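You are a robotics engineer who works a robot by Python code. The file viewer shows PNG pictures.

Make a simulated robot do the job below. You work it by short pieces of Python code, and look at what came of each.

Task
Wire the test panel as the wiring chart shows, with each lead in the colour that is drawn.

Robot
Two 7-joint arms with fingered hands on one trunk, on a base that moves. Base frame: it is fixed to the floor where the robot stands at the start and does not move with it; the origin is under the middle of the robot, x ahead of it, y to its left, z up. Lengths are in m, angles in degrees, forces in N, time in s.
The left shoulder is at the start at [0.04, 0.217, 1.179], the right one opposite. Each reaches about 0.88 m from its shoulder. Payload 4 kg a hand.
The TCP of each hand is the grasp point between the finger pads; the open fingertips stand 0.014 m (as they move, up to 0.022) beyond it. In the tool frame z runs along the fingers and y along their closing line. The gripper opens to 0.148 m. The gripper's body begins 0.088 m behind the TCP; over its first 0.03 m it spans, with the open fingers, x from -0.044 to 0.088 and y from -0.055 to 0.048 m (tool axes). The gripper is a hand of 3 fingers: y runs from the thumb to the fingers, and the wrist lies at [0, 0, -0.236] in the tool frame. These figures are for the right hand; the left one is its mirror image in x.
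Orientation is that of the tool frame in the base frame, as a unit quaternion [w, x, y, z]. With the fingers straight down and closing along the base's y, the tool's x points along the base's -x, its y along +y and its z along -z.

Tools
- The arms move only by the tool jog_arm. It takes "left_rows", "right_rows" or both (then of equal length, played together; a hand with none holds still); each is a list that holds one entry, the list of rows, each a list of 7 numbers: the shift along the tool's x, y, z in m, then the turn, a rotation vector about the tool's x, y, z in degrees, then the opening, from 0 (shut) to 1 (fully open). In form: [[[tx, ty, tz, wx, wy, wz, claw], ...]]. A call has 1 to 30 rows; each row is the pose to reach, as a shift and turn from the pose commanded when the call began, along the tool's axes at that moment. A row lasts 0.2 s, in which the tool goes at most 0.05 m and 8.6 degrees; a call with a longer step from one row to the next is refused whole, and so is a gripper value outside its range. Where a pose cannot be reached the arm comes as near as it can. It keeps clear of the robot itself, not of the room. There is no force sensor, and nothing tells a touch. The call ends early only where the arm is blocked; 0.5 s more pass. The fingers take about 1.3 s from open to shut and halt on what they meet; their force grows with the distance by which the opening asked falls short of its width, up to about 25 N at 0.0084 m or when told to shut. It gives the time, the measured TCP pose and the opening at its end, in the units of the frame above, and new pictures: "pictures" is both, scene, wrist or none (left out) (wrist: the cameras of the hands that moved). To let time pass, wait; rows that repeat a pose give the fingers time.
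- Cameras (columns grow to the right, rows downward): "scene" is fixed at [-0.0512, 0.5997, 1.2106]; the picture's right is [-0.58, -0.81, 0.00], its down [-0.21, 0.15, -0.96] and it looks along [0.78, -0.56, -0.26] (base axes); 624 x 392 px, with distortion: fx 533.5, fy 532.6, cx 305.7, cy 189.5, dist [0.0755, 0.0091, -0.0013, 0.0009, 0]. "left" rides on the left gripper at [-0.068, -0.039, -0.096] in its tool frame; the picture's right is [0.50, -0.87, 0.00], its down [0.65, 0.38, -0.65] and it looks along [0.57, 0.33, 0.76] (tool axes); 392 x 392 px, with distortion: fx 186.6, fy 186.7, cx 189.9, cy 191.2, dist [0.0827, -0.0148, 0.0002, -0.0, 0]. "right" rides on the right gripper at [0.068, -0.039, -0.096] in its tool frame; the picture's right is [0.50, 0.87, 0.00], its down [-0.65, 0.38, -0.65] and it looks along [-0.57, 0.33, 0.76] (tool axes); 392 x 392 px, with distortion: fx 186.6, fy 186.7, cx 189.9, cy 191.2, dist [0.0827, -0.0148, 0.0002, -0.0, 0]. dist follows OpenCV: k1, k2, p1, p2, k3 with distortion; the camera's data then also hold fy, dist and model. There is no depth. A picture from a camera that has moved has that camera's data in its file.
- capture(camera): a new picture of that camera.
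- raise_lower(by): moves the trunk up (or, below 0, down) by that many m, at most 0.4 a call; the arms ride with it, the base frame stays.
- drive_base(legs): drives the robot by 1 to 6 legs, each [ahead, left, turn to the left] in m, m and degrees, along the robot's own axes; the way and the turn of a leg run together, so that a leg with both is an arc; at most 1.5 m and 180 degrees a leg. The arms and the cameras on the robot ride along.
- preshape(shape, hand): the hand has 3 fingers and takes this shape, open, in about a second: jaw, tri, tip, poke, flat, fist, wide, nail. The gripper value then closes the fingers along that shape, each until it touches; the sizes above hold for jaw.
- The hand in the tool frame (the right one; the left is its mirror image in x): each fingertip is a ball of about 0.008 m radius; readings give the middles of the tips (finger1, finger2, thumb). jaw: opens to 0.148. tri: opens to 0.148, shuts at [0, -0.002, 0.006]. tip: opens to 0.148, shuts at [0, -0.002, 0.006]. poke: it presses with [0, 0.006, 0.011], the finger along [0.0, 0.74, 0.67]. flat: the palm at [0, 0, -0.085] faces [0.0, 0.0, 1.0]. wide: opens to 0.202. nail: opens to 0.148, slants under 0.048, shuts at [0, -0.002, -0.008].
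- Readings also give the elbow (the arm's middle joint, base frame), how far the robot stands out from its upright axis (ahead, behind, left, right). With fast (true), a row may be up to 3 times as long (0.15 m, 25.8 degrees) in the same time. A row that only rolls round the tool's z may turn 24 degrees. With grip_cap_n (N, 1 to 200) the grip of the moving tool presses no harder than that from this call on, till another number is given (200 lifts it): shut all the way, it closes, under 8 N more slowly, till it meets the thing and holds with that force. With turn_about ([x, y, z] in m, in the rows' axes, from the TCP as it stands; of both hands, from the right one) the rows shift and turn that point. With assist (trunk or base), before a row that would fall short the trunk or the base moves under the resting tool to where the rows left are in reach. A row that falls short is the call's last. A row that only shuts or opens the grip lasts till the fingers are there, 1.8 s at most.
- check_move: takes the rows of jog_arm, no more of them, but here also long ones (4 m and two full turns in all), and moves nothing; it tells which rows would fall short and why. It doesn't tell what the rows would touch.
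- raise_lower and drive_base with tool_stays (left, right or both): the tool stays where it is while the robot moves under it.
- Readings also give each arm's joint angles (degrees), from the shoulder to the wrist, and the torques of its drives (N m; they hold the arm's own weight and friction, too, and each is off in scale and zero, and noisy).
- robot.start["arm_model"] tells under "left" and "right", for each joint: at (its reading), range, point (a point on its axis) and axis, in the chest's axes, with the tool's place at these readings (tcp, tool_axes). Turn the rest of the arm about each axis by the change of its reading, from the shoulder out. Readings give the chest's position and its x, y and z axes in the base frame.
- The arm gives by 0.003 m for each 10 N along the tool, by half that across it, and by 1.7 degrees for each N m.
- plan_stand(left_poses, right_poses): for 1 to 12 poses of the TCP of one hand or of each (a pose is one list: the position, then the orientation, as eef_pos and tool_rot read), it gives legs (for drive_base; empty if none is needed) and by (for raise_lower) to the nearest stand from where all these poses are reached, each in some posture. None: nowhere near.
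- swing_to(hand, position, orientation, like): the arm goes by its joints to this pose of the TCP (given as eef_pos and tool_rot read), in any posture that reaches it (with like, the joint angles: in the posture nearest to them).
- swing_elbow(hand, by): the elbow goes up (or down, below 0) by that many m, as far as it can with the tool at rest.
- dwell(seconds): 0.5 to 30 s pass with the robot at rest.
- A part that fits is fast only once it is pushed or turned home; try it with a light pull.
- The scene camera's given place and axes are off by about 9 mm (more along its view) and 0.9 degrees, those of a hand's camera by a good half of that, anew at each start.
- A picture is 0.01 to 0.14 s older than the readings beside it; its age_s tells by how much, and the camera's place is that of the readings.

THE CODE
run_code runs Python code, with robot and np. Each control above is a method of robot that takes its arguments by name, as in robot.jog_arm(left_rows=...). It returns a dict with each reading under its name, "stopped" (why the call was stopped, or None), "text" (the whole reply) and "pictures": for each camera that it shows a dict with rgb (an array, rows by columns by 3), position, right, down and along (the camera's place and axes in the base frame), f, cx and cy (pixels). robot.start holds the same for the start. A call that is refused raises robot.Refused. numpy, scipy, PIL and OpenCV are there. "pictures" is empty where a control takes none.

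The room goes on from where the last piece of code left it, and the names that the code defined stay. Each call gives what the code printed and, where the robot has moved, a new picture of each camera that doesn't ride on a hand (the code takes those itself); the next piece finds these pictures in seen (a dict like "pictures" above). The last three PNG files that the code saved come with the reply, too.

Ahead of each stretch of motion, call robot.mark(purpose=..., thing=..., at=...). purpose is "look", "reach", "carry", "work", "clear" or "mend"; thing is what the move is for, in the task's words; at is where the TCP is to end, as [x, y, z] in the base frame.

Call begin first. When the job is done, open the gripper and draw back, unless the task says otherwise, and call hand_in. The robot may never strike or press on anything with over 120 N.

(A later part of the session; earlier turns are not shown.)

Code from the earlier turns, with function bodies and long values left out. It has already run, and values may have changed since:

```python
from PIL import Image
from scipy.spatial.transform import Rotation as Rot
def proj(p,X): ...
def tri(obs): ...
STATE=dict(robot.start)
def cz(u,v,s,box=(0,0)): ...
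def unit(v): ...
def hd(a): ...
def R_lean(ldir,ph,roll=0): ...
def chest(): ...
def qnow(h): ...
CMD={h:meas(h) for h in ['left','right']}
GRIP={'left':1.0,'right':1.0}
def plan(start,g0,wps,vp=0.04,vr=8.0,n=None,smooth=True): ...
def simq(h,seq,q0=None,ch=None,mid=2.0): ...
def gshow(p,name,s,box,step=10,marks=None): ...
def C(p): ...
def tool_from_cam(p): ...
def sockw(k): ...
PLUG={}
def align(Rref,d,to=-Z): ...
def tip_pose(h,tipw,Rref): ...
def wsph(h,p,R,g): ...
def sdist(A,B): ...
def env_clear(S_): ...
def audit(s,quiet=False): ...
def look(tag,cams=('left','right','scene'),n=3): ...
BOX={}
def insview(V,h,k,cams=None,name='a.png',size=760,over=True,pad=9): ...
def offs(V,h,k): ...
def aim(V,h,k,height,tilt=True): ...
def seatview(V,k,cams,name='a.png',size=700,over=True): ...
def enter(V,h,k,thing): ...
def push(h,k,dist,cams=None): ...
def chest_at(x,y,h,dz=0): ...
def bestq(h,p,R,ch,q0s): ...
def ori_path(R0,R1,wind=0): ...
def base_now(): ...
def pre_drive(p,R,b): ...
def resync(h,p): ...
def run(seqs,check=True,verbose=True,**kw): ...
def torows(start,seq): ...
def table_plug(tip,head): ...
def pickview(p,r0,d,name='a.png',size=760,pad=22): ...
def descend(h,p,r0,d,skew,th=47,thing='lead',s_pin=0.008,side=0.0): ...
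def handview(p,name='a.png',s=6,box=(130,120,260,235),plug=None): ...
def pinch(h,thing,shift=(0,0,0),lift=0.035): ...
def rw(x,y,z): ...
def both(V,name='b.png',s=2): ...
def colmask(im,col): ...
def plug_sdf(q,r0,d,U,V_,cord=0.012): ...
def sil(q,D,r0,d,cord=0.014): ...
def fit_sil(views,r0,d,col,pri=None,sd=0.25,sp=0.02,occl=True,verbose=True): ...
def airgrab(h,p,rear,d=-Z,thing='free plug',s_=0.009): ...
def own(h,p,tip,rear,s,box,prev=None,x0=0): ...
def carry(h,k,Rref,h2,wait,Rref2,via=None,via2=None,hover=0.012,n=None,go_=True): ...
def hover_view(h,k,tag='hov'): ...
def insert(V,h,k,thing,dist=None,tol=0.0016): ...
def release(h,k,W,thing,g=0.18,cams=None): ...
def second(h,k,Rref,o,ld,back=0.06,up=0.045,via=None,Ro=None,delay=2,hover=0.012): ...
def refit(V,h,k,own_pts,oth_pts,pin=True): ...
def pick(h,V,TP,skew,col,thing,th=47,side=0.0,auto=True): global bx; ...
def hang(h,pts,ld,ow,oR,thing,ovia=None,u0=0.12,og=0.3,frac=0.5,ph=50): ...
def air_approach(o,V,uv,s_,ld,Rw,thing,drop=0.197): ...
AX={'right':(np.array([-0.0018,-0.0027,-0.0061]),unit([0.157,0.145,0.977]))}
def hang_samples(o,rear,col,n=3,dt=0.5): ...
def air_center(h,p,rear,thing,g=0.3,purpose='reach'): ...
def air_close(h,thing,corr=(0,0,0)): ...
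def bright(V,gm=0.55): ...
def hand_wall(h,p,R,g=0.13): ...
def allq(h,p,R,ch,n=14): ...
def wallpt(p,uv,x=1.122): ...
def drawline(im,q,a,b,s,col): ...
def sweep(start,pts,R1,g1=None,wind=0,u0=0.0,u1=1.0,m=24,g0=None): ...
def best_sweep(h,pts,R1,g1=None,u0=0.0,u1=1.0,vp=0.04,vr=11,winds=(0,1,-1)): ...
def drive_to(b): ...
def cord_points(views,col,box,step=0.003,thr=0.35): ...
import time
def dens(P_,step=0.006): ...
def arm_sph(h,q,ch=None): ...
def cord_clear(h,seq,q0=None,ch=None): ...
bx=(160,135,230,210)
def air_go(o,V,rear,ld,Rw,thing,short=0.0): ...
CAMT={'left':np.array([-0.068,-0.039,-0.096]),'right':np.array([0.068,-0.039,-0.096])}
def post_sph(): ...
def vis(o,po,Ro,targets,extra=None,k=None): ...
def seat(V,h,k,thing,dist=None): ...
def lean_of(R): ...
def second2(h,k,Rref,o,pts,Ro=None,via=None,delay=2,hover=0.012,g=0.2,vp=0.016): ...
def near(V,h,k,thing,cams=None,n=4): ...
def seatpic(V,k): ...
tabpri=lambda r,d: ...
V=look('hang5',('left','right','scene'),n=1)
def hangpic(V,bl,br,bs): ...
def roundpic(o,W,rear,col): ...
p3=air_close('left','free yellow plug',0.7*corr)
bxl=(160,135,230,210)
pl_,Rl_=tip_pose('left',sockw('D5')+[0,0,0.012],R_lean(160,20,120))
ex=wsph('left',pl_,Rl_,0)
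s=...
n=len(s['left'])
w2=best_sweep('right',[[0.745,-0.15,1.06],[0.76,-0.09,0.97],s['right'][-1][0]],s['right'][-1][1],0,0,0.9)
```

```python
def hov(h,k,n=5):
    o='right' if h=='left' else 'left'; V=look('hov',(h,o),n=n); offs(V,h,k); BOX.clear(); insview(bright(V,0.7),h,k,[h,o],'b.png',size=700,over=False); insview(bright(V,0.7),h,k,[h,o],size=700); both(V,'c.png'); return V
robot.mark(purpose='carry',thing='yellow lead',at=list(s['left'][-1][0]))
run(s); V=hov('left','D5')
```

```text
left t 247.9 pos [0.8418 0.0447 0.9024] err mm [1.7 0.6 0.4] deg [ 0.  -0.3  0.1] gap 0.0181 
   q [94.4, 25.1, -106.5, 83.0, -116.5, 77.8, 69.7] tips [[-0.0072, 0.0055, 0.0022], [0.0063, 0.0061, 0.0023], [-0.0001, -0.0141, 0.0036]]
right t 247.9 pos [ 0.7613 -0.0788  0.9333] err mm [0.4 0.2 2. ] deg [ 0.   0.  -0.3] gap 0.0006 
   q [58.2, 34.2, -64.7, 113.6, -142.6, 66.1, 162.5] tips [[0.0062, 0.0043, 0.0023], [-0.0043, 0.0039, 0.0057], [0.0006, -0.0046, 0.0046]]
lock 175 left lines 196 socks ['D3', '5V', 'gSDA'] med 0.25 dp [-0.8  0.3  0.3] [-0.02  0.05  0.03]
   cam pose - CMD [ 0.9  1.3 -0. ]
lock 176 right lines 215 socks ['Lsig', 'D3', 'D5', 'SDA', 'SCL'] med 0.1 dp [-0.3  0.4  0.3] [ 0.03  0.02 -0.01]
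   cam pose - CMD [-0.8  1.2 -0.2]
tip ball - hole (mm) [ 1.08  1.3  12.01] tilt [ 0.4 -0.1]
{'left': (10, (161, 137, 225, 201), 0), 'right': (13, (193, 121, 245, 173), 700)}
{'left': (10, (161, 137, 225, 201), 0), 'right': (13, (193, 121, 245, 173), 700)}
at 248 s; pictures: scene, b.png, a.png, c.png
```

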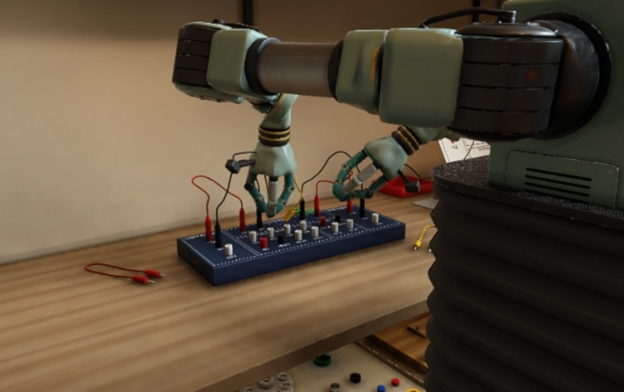

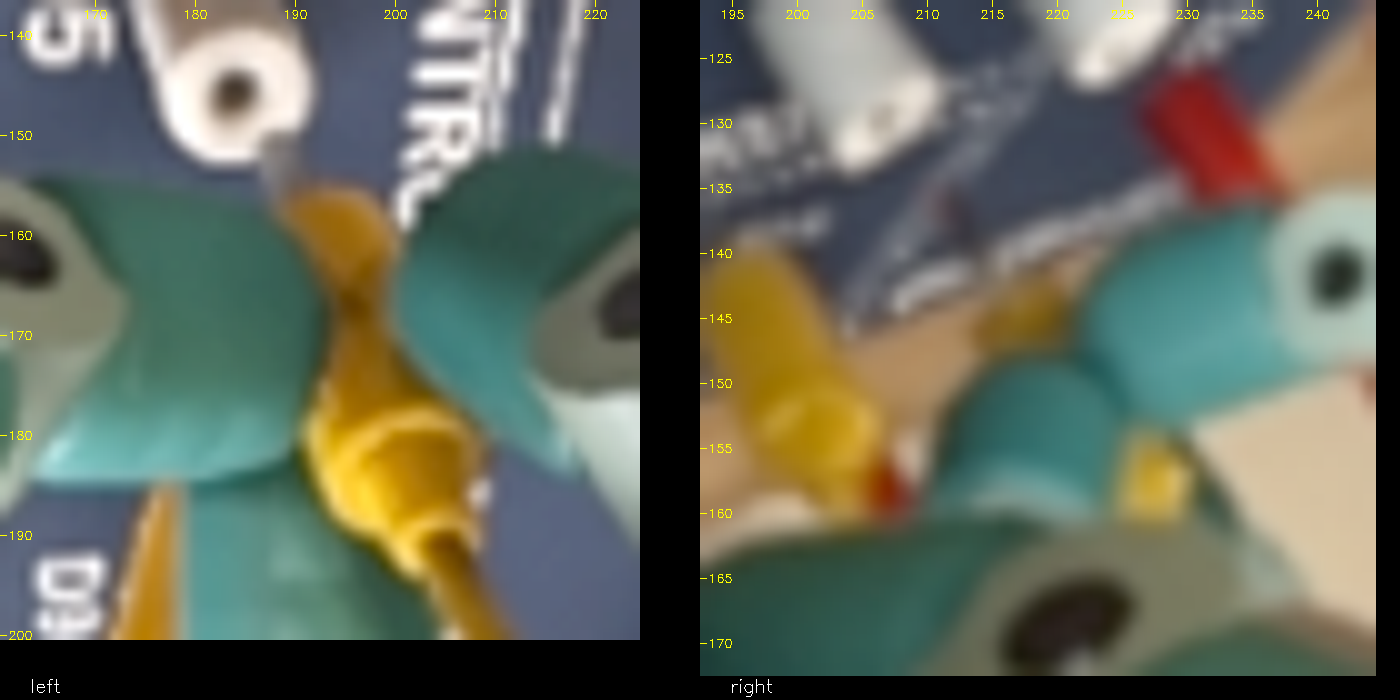

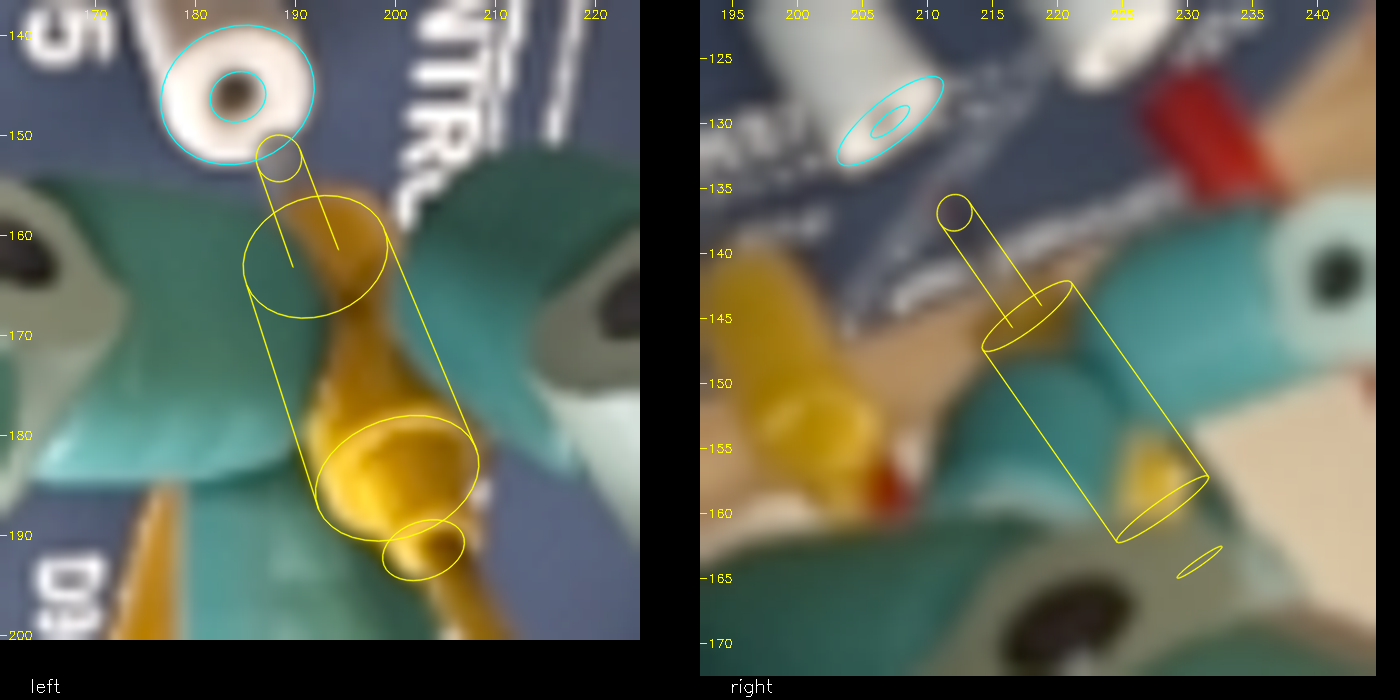

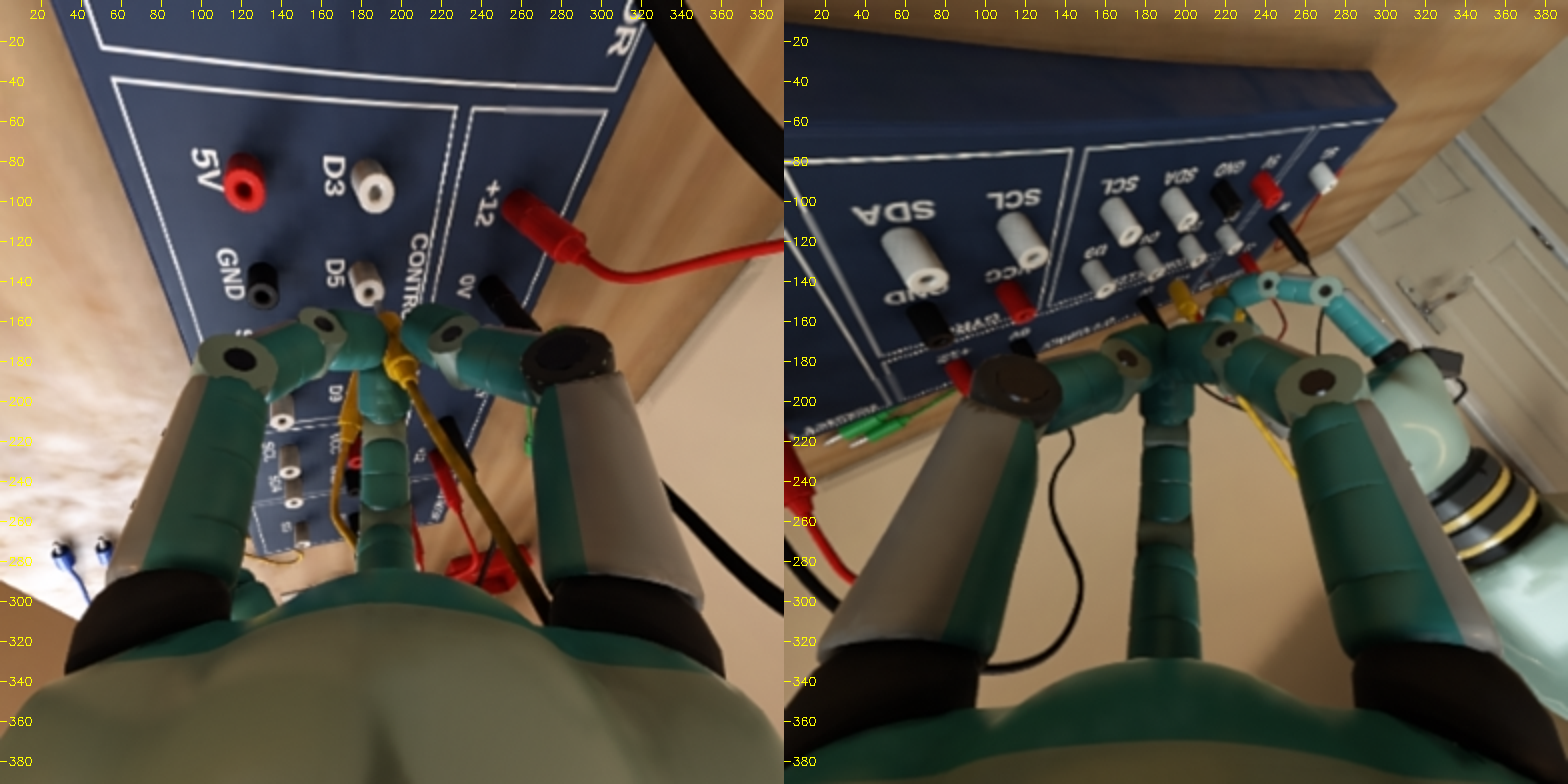

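```python
for c in ('left','right'): resync(c,V[c])
pH=np.array([0.715,0.02,1.135]); Rh=align(R_lean(150,20,120),PLUG['left'][1]); Rh=Rot.from_rotvec(np.radians(-12)*hd(70)).as_matrix()@Rh
print(lean_of(Rh),np.degrees(np.arccos(-Rh[2,2])))
a=plan(CMD['left'],0,best_sweep('left',[[0.838,0.043,1.0],[0.81,0.035,1.105],pH],Rh,0,0.1,0.8),vp=0.024)
Rw=R_lean(215,38,-120)
b=plan(CMD['right'],0,best_sweep('right',[[0.72,-0.12,0.96],[0.675,-0.145,0.965]],Rw,0.3,0.1,1.0),vp=0.028,vr=10)
s={'left':a,'right':b}; audit(s)
for h in s: cord_clear(h,s[h])
print([(x[0]-0.236*x[1][:,2]).round(2).tolist() for x in a[::2]])
```

```text
161.70042261637036 25.56154296047266
left roll 2 ik 0.0
right roll -89 ik 0.0
rows 15 hand-hand 0.087 at 0 tcp sep max 0.252
  left env (0.0393, 'D5', 0) ik 0.0 [ 119.   34.  -95.  115. -114.   94.   84.]
  right env (0.0641, 'gSCL', 0) ik 0.0 [  80.   40.  -85.  138. -157.   91.   97.]
left cords {'redL': (0.046, 0, 21), 'blkL': (0.011, 2, 24), 'redR': (0.12, 0, 6), 'blkR': (0.101, 0, 6)}
right cords {'redL': (0.205, 0, 9), 'blkL': (0.174, 0, 9), 'redR': (0.041, 0, 15), 'blkR': (0.08, 0, 15)}
[[0.79, 0.06, 1.14], [0.78, 0.06, 1.18], [0.77, 0.06, 1.23], [0.75, 0.06, 1.27], [0.73, 0.06, 1.3], [0.69, 0.06, 1.33], [0.65, 0.06, 1.34], [0.62, 0.05, 1.35]]
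at 248 s; pictures: none, as the robot has not moved
```

```python
robot.mark(purpose='mend',thing='yellow lead',at=list(pH))
run(s); time.sleep(3.3)
V=look('hang6',('left','right','scene'),n=1); both(V)
```

```text
left t 252.2 pos [0.7162 0.0189 1.1368] err mm [ 1.2 -1.1  1.8] deg [-0.3  0.2  0.1] gap 0.0181 
   q [121.4, 34.1, -96.8, 115.5, -112.1, 92.1, 84.7] tips [[-0.0072, 0.0055, 0.0022], [0.0063, 0.0061, 0.0023], [-0.0001, -0.0141, 0.0036]]
right t 252.2 pos [ 0.676  -0.145   0.9656] err mm [1.  0.  0.6] deg [0.  0.2 0.3] gap 0.0442 
   q [91.1, 40.5, -97.3, 138.2, -153.8, 82.3, 107.2] tips [[0.0267, 0.0149, 0.0062], [-0.0255, 0.0151, 0.0057], [0.0, -0.0303, 0.0064]]
lock 177 left lines 203 socks ['D5', 'D6', 'D9', 'SDA', 'SCL', 'gSCL', 'gSDA'] med 0.16 dp [-0.2  0.5  0.4] [-0.07  0.04  0.05]
   cam pose - CMD [ 0.2 -0.2  1.2]
lock 178 right lines 232 socks ['Lsig', 'SDA', 'SCL', 'gSCL', 'gSDA'] med 0.15 dp [-0.3  0.2 -0.5] [-0.21  0.    0.02]
   cam pose - CMD [ 0.2 -0.9  0.2]
at 252 s; pictures: scene, b.png
```

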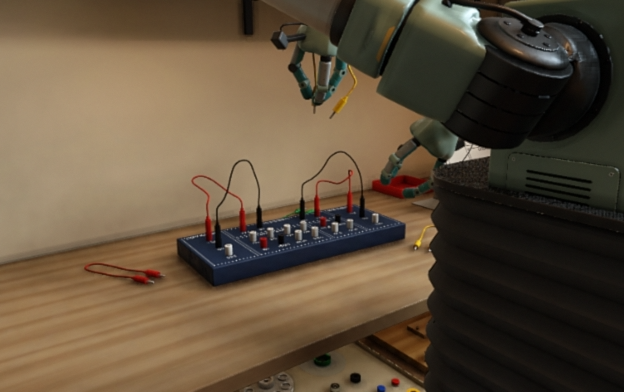

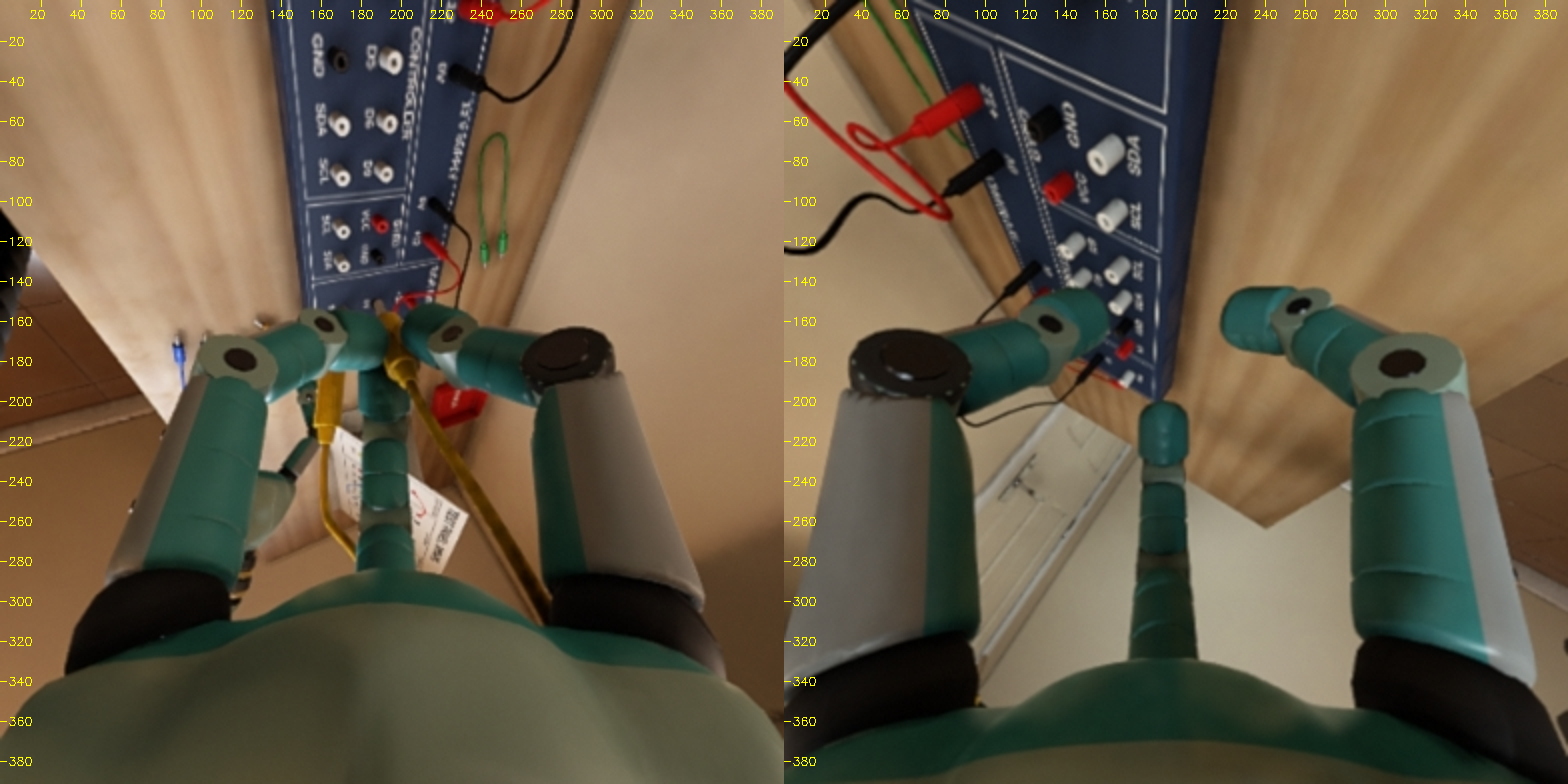

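```python
V=look('hang6',('left','right','scene'),n=5)
Image.fromarray(np.hstack([gshow(bright(V,0.7)['scene'],None,7,(260,0,380,130)),gshow(bright(V,0.7)['left'],None,4,(110,150,310,377))[:908].__array__() if False else np.array(Image.fromarray(bright(V,0.7)['left']['rgb']).crop((100,150,320,370)).resize((910,910),Image.BICUBIC))])).save('a.png')
Cs=[C(V[c]) for c in ('left','right','scene')]
```

```text
lock 180 left lines 201 socks ['D5', 'D6', 'D9', 'SDA', 'SCL', 'gSCL', 'gSDA'] med 0.15 dp [-0.2  0.5  0.4] [-0.06  0.04  0.05]
   cam pose - CMD [ 0.2 -0.2  1.2]
lock 181 right lines 231 socks ['Lsig', 'SDA', 'SCL', 'gSCL', 'gSDA'] med 0.15 dp [-0.3  0.2 -0.5] [-0.21  0.    0.01]
   cam pose - CMD [ 0.2 -0.9  0.3]
at 252 s; pictures: a.png
```

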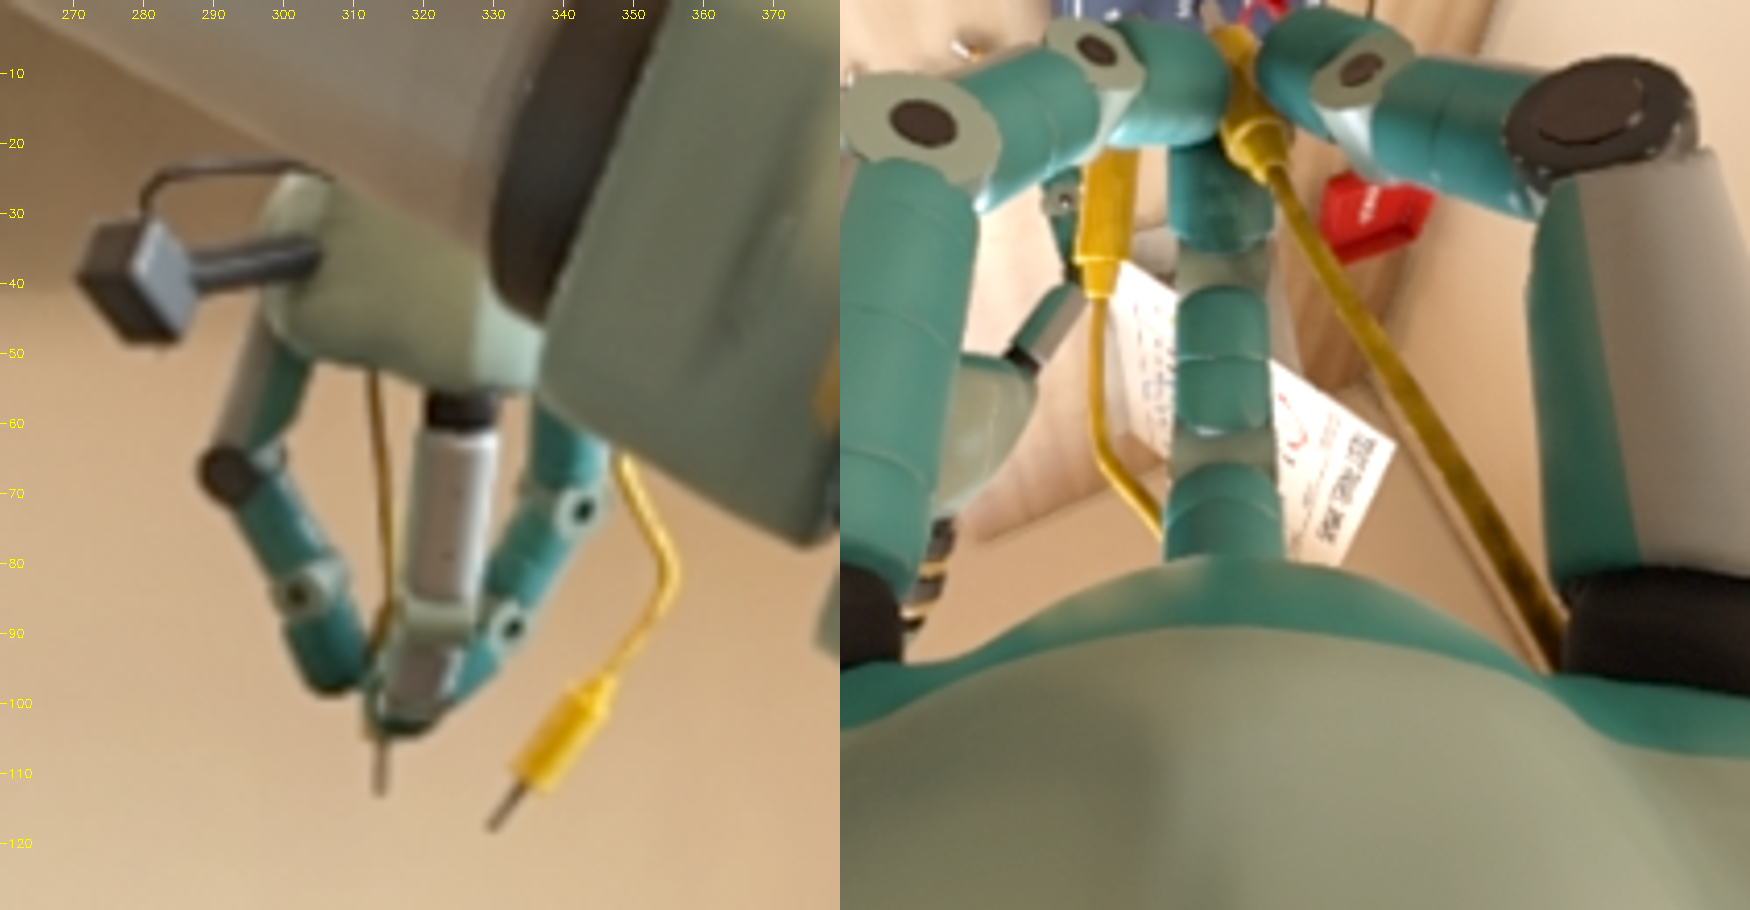

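```python
T=lambda a,b: tri([(Cs[0],a),(Cs[2],b)])
rr=T((162.8,213),(343,100.6)); rl=T((162.6,221.5),(346,96.5)); kk=T((163.5,259),(355.3,81)); print(rr,rl,kk)
r0,d=fit_sil([Cs[0],Cs[2]],rr[0],unit(rr[0]-kk[0]),'yellow',sd=0.2,sp=0.004)
print('rel to left TCP',r0-CMD['left'][0],'slant',np.degrees(np.arccos(-d[2])),'heading of pin',np.degrees(np.arctan2(d[1],d[0])))
print(proj(Cs[2],[r0,r0+0.026*d,r0+0.042*d]))
Sl=wsph('left',*CMD['left'],0); print(Sl[[0,3,6,9,12,15,18,21,24,27,28,29,31]].round(3))
```

```text
(array([ 0.6908, -0.0231,  1.1253]), [array([ 0.1, -1.1]), array([ 0.4, -0.4])]) (array([ 0.6881, -0.0271,  1.1319]), [array([ 0. , -0.3]), array([ 0.1, -0.1])]) (array([ 0.6792, -0.0404,  1.1585]), [array([-0., -0.]), array([ 0., -0.])])
sil fit rear [ 0.6897 -0.0249  1.1278] d [ 0.395  0.464 -0.793]
rel to left TCP [-0.0253 -0.0449 -0.0072] slant 37.538018812630355 heading of pin 49.55521966941513
[[344.5671  98.7941]
 [335.603  110.4616]
 [330.1546 117.5509]]
[[ 0.716  0.009  1.133  0.009]
 [ 0.709 -0.006  1.15   0.01 ]
 [ 0.696 -0.02   1.18   0.012]
 [ 0.708  0.025  1.127  0.009]
 [ 0.688  0.035  1.135  0.01 ]
 [ 0.662  0.048  1.154  0.012]
 [ 0.726  0.025  1.135  0.009]
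 [ 0.732  0.036  1.155  0.01 ]
 [ 0.735  0.049  1.187  0.012]
 [ 0.67   0.035  1.234  0.048]
 [ 0.649  0.042  1.279  0.036]
 [ 0.633  0.047  1.315  0.042]
 [ 0.674  0.112  1.22   0.022]]
at 252 s; pictures: none, as the robot has not moved
```

```python
for c in ('left','right'): resync(c,V[c])
rearY=0.5*(r0+rr[0]); dY=d
for ld in (222,230,240):
  for phi in (62,70,78):
    Rw_=R_lean(ld,phi,-120); pgr=rearY+0.009*dY-Rw_@[0,0,0.004]
    print(ld,phi,round(sdist(Sl,wsph('right',pgr,Rw_,0.26)),3),bestq('right',pgr,Rw_,chest(),[qnow('right')]),(Rw_.T@dY).round(2),(Rw_.T@(kk[0]-pgr)).round(3))
```

```text
222 62 0.012 None [0.32 0.28 0.91] [-0.017 -0.016 -0.036]
222 70 0.013 None [0.43 0.34 0.84] [-0.022 -0.019 -0.032]
222 78 0.014 None [0.52 0.39 0.76] [-0.026 -0.021 -0.028]
230 62 0.012 [  91.   31.  -79.  134. -155.   73.  103.] [0.36 0.2  0.91] [-0.019 -0.013 -0.037]
230 70 0.012 None [0.47 0.26 0.84] [-0.023 -0.016 -0.033]
230 78 0.013 None [0.56 0.32 0.76] [-0.028 -0.018 -0.029]
240 62 0.01 [  90.   35.  -78.  129. -139.   58.   92.] [0.42 0.11 0.9 ] [-0.021 -0.009 -0.037]
240 70 0.01 [  82.   37.  -75.  132. -149.   54.   95.] [0.52 0.17 0.83] [-0.026 -0.012 -0.033]
240 78 0.011 [  71.   37.  -68.  133. -158.   51.   95.] [0.62 0.23 0.75] [-0.03  -0.014 -0.029]
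at 252 s; pictures: none, as the robot has not moved
```

```python
Rw_=R_lean(236,68,-120); pgr=rearY+0.009*dY-Rw_@[0,0,0.004]
w=best_sweep('right',[[0.665,-0.125,1.05],pgr-0.065*Rw_[:,2]-[0,0,0.005],pgr-0.03*Rw_[:,2],pgr],Rw_,0.26,0.0,0.7)
s={'right':plan(CMD['right'],GRIP['right'],w,vp=0.02)}; audit(s); print(simq('right',s['right'])[0][::3].round(0))
robot.mark(purpose='mend',thing='free yellow plug',at=list(pgr))
run(s); W=look('round',('right','left','scene'),n=2)
t,R=tool_from_cam(W['right']); pr=(R.T@(rearY-t),R.T@dY); print(pr)
im=handview(W['right'],None,6,plug=pr)
Image.fromarray(np.hstack([im,np.array(Image.fromarray(W['left']['rgb']).crop((100,150,230,280)).resize((690,690),Image.BICUBIC))])).save('a.png')
```

```text
right roll -13 ik 30.3
rows 15 hand-hand 0.011 at 14 tcp sep max 0.235
  right env (0.132, 'panel', 0) ik 30.0 [  73.   31.  -62.  133. -154.   73.   85.]
[[  89.   41.  -94.  138. -153.   83.  104.]
 [  84.   45.  -81.  140. -150.   79.   97.]
 [  80.   46.  -71.  140. -148.   74.   93.]
 [  75.   43.  -62.  140. -147.   69.   89.]
 [  75.   35.  -61.  137. -151.   73.   86.]]
right t 255.6 pos [ 0.6907 -0.0233  1.1211] err mm [-1.  -0.4  0.2] deg [ 0.3 -0.1  0.1] gap 0.0371 
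   q [88.5, 35.6, -81.2, 134.4, -156.0, 59.0, 105.0] tips [[0.0235, 0.0147, 0.0057], [-0.0244, 0.0139, 0.0052], [0.0001, -0.0267, 0.0059]]
lock 183 right lines 43 socks ['Lsig'] med 0.08 dp [0.2 0.2 0.1] [ 0.02 -0.01 -0.02]
   cam pose - CMD [-1.   0.4  0.5]
lock 184 left lines 203 socks ['D5', 'D6', 'D9', 'SDA', 'SCL', 'gSCL', 'gSDA'] med 0.15 dp [-0.1  0.5  0.3] [-0.06  0.05  0.06]
   cam pose - CMD [ 0.1  0.1 -0.5]
(array([-0.0034, -0.0025, -0.0033]), array([0.4788, 0.1942, 0.8562]))
at 256 s; pictures: scene, a.png
```

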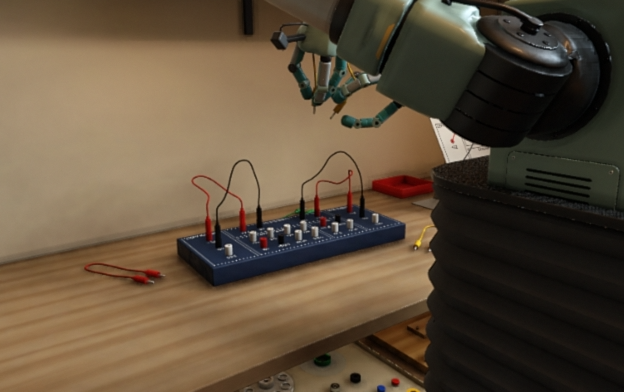

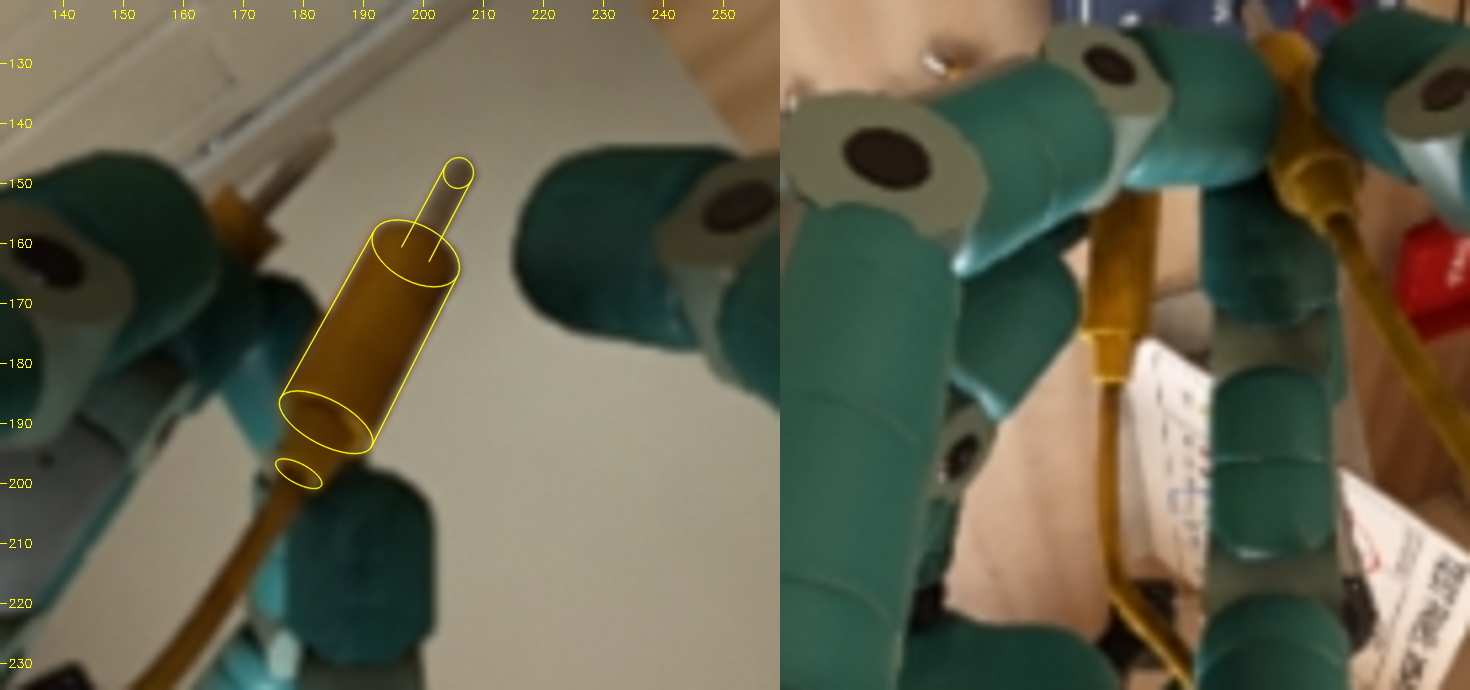

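```python
corr=R@(pr[0]-np.array([-0.004,-0.002,-0.0048]))
p0,R0=CMD['right']; p1=p0+corr
run({'right':[(p0+0.6*corr,R0,0.2),(p1,R0,0.14),(p1,R0,0.07),(p1,R0,0.0)]},verbose=False)
V=look('airshut',('right','left','scene'),n=3); print(STATE['right_fingertips'],STATE['right_finger_gap'],STATE['left_fingertips'])
bxr=(152,135,222,210); im1=handview(bright(V,0.7)['right'],None,8,bxr,AX['right'])
Image.fromarray(np.hstack([im1,np.array(Image.fromarray(V['left']['rgb']).crop((120,140,240,260)).resize((600,600),Image.BICUBIC)),np.array(Image.fromarray(V['right']['rgb']).resize((600,600),Image.BICUBIC))])).save('a.png')
```

```text
lock 186 right lines 44 socks ['Lsig'] med 0.08 dp [-0.5  1.1  0.5] [0.07 0.03 0.04]
   cam pose - CMD [ 0.2  1.9 -0.9]
lock 187 left lines 201 socks ['D5', 'D6', 'D9', 'SDA', 'SCL', 'gSCL', 'gSDA'] med 0.13 dp [-0.2  0.4  0.3] [-0.06  0.04  0.05]
   cam pose - CMD [ 0.1 -0.1 -0.4]
[[0.0082, 0.0055, 0.0021], [-0.0069, 0.0062, 0.0015], [-0.0003, -0.0141, 0.0032]] 0.0216 [[-0.0072, 0.0055, 0.0022], [0.0063, 0.0061, 0.0023], [-0.0001, -0.0141, 0.0036]]
at 258 s; pictures: scene, a.png
```

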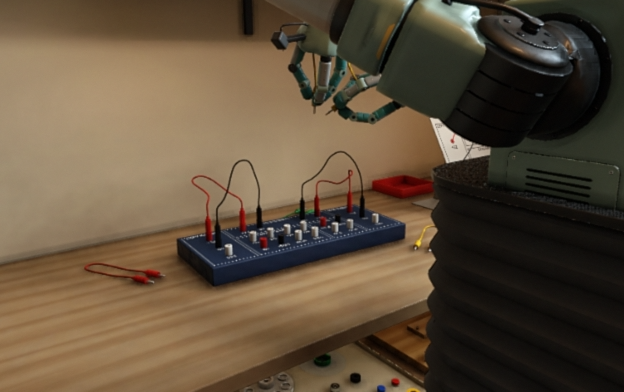

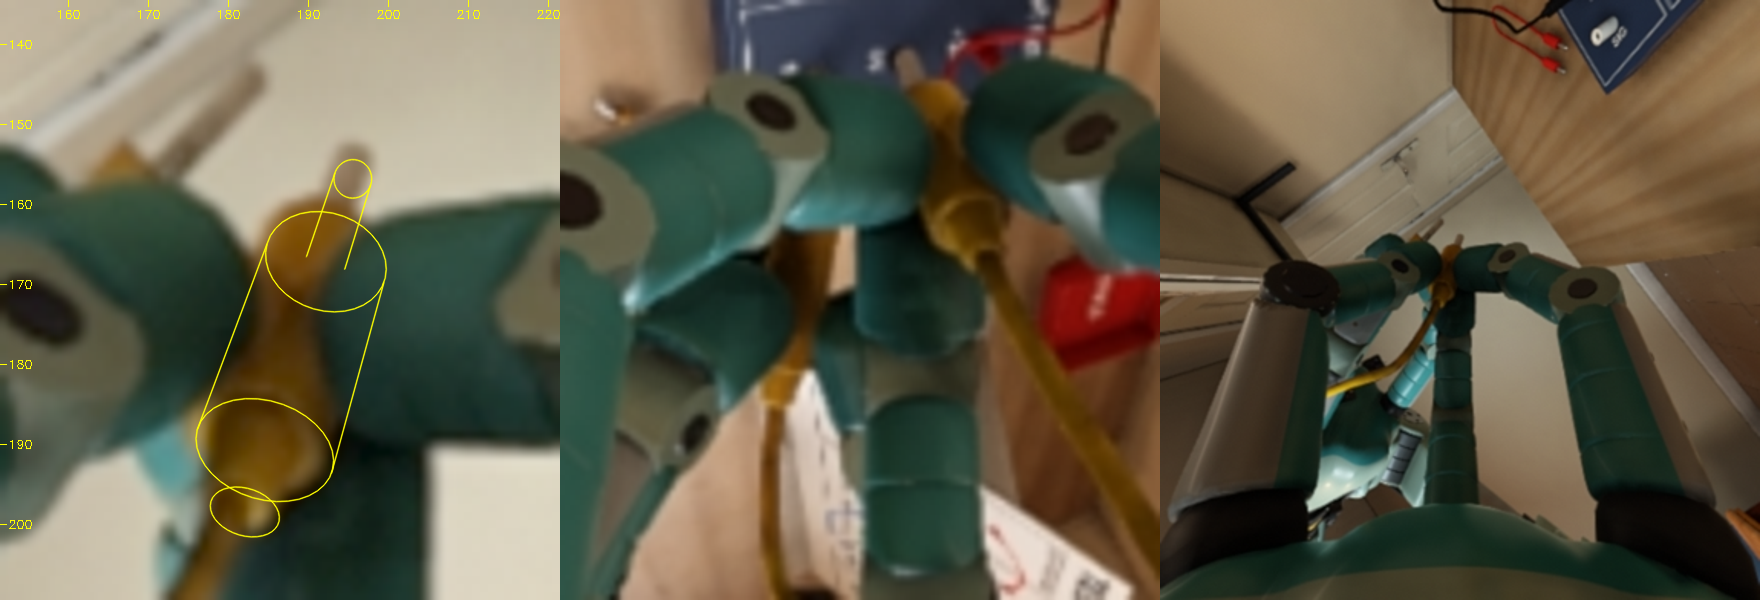

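```python
own('right',V['right'],(352,163),(262,438),8,bxr,prev=AX['right'])
for c in ('left','right'): resync(c,V[c])
for ldr in (205,220):
  pr_,Rr_=tip_pose('right',sockw('D5')+[0,0,0.012],R_lean(ldr,20,-120)); ex=wsph('right',pr_,Rr_,0.16)
  print('R',ldr,lean_of(Rr_)%360,env_clear(wsph('right',pr_-[0,0,0.028],Rr_,0.16)),bestq('right',pr_,Rr_,chest(),[[88,30,-90,90,-130,88,70]])); cord_clear('right',[(pr_-[0,0,0.028],Rr_,0.16)]*2,[88,30,-90,90,-130,88,70])
  for ldl in (140,155):
    for wt in ([0.80,0.175,0.885],[0.785,0.18,0.885],[0.77,0.17,0.89]):
        pl_,Rl_=tip_pose('left',wt,R_lean(ldl,20,120)); print('  ',ldl,wt,vis('left',pl_,Rl_,[sockw('D5'),sockw('D5')+[0,0,0.014]],ex,'D5'),round(sdist(ex,wsph('left',pl_,Rl_,0)),3))
```

```text
rear [-1.2 -3.3 -5.5] d [0.17  0.142 0.975] phi 12.8 tipball [ 5.7  2.4 33.7] sd 0.97 res [-0.   0.  -0.1 -0.  -0.1  0.5  0.3 -0.1 -0.   0.3 -0.3  0.3]
R 205 195.63493863931325 {'tab': 0.0582, 'wall': 0.2315, 'D5': 0.0077} [  88.  -13.  -97.   44. -122.   88.   67.]
right cords {'redL': (0.054, 0, 21), 'blkL': (0.03, 1, 24), 'redR': (0.075, 1, 31), 'blkR': (0.077, 0, 31)}
   140 [0.8, 0.175, 0.885] [(0.005, 13, 0.27), (0.007, 15, 0.26)] 0.045
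   140 [0.785, 0.18, 0.885] [(0.002, 15, 0.27), (0.003, 17, 0.27)] 0.06
   140 [0.77, 0.17, 0.89] [(-0.004, 17, 0.27), (-0.003, 19, 0.27)] 0.06
   155 [0.8, 0.175, 0.885] [(-0.0, 10, 0.27), (0.001, 13, 0.26)] 0.034
   155 [0.785, 0.18, 0.885] [(0.006, 12, 0.28), (0.008, 14, 0.27)] 0.049
   155 [0.77, 0.17, 0.89] [(0.007, 12, 0.28), (0.009, 14, 0.27)] 0.051
R 220 210.63493863931328 {'tab': 0.0582, 'wall': 0.2248, 'D5': 0.0077} [  88.  -11.  -97.   45. -118.   86.   52.]
right cords {'redL': (0.046, 0, 22), 'blkL': (0.021, 1, 24), 'redR': (0.068, 0, 31), 'blkR': (0.057, 0, 31)}
   140 [0.8, 0.175, 0.885] [(0.005, 13, 0.27), (0.006, 15, 0.26)] 0.039
   140 [0.785, 0.18, 0.885] [(0.002, 15, 0.27), (0.003, 17, 0.27)] 0.053
   140 [0.77, 0.17, 0.89] [(-0.004, 17, 0.27), (-0.003, 19, 0.27)] 0.059
   155 [0.8, 0.175, 0.885] [(-0.0, 10, 0.27), (0.001, 13, 0.26)] 0.029
   155 [0.785, 0.18, 0.885] [(0.006, 12, 0.28), (0.007, 14, 0.27)] 0.042
   155 [0.77, 0.17, 0.89] [(0.007, 12, 0.28), (0.006, 14, 0.27)] 0.049
at 258 s; pictures: none, as the robot has not moved
```

```python
pr_,Rr_=tip_pose('right',sockw('D5')+[0,0,0.012],R_lean(215,20,-120)); pl_,Rl_=tip_pose('left',[0.78,0.175,0.888],R_lean(155,20,120))
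wr=best_sweep('right',[[0.715,-0.035,1.085],[0.79,0.01,0.98],pr_+[-0.006,-0.003,0.03],pr_],Rr_,0,0.05,0.85)
wl=best_sweep('left',[[0.735,0.085,1.10],[0.765,0.16,1.0],pl_],Rl_,0,0,0.8)
n=19; s={'right':plan(CMD['right'],0,wr,n=n),'left':plan(CMD['left'],0,wl,n=n)}; audit(s)
for h in s: cord_clear(h,s[h])
print([round(float(np.linalg.norm(a[0]-b[0])),3) for a,b in zip(s['left'],s['right'])]); print([round(float(sdist(wsph('left',*a),wsph('right',*b))),3) for a,b in zip(s['left'],s['right'])])
print(robot.check_move(**{h+'_rows':[torows(CMD[h],s[h])] for h in s})['text'][:400])
```

```text
right roll 17 ik 0.0
left roll -4 ik 0.0
rows 19 hand-hand 0.019 at 0 tcp sep max 0.145
  right env (0.0312, 'D5', 18) ik 0.0 [  91.  -12. -105.   45. -109.   82.   59.]
  left env (0.0543, 'Lsig', 18) ik 0.0 [  94.   47. -101.  101. -123.   84.   66.]
right cords {'redL': (0.053, 18, 21), 'blkL': (0.025, 18, 24), 'redR': (0.08, 18, 31), 'blkR': (0.068, 18, 31)}
left cords {'redL': (0.101, 18, 21), 'blkL': (0.059, 18, 21), 'redR': (0.237, 0, 0), 'blkR': (0.24, 18, 6)}
[0.057, 0.074, 0.089, 0.101, 0.11, 0.117, 0.122, 0.127, 0.132, 0.136, 0.141, 0.143, 0.145, 0.145, 0.144, 0.143, 0.142, 0.143, 0.143]
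[0.019, 0.03, 0.039, 0.047, 0.05, 0.05, 0.05, 0.049, 0.048, 0.048, 0.048, 0.048, 0.046, 0.044, 0.043, 0.043, 0.045, 0.047, 0.048]
every row is in reach
left fingertips at the last pose, as now bent (base frame): [[0.771, 0.176, 0.917], [0.778, 0.164, 0.919], [0.791, 0.181, 0.919]]
right fingertips at the last pose, as now bent (base frame): [[0.834, 0.038, 0.901], [0.839, 0.052, 0.904], [0.853, 0.038, 0.904]]
at 258 s; pictures: scene
```

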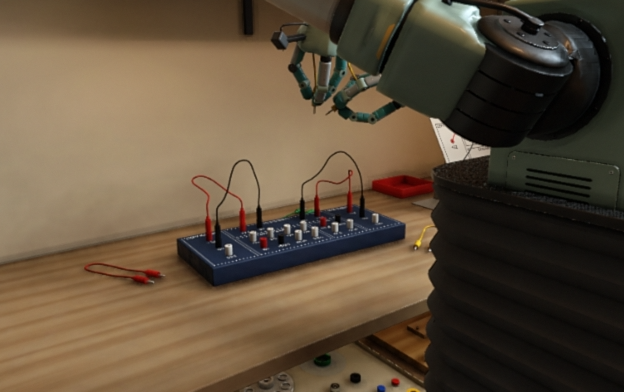

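```python
pl_,Rl_=tip_pose('left',[0.78,0.168,0.888],R_lean(155,20,120)); wl=best_sweep('left',[[0.735,0.082,1.10],[0.765,0.15,1.0],pl_],Rl_,0,0,0.8); s['left']=plan(CMD['left'],0,wl,n=n)
robot.mark(purpose='carry',thing='yellow lead',at=list(pr_))
run(s); V=hov('right','D5')
```

```text
left roll -4 ik 0.0
right t 262.7 pos [0.8411 0.0433 0.903 ] err mm [ 1.  -2.7 -0.7] deg [-0.2 -0.2 -0.2] gap 0.0002 
   q [91.5, -10.5, -104.3, 48.9, -110.5, 82.1, 61.6] tips [[0.0044, 0.0034, 0.0077], [-0.0048, 0.0032, 0.0051], [-0.0003, -0.006, 0.0056]]
left t 262.7 pos [0.7789 0.1672 0.9213] err mm [1.2 0.3 0.7] deg [ 0.  -0.2 -0.1] gap 0.0171 
   q [100.0, 45.6, -109.3, 102.3, -118.5, 79.0, 70.1] tips [[-0.0068, 0.0045, 0.0023], [0.0063, 0.0061, 0.0012], [-0.0001, -0.0128, 0.0043]]
lock 189 right lines 117 socks ['Lsig', 'D5', 'D6'] med 0.09 dp [-1.7  1.5 -0.3] [ 0.    0.03 -0.03]
   cam pose - CMD [ 1.  -1.5  0. ]
lock 190 left lines 153 socks ['Lsig', 'D6', 'D9'] med 0.2 dp [-0.1 -1.3  0.6] [-0.04 -0.01  0.15]
   cam pose - CMD [0.2 0.9 0.8]
tip ball - hole (mm) [ 1.1  -1.71 12.05] tilt [ 0.1 -0.3]
{'right': (10, (157, 140, 223, 206), 0), 'left': (12, (200, 202, 254, 256), 700)}
{'right': (10, (157, 140, 223, 206), 0), 'left': (12, (200, 202, 254, 256), 700)}
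at 263 s; pictures: scene, b.png, a.png, c.png
```

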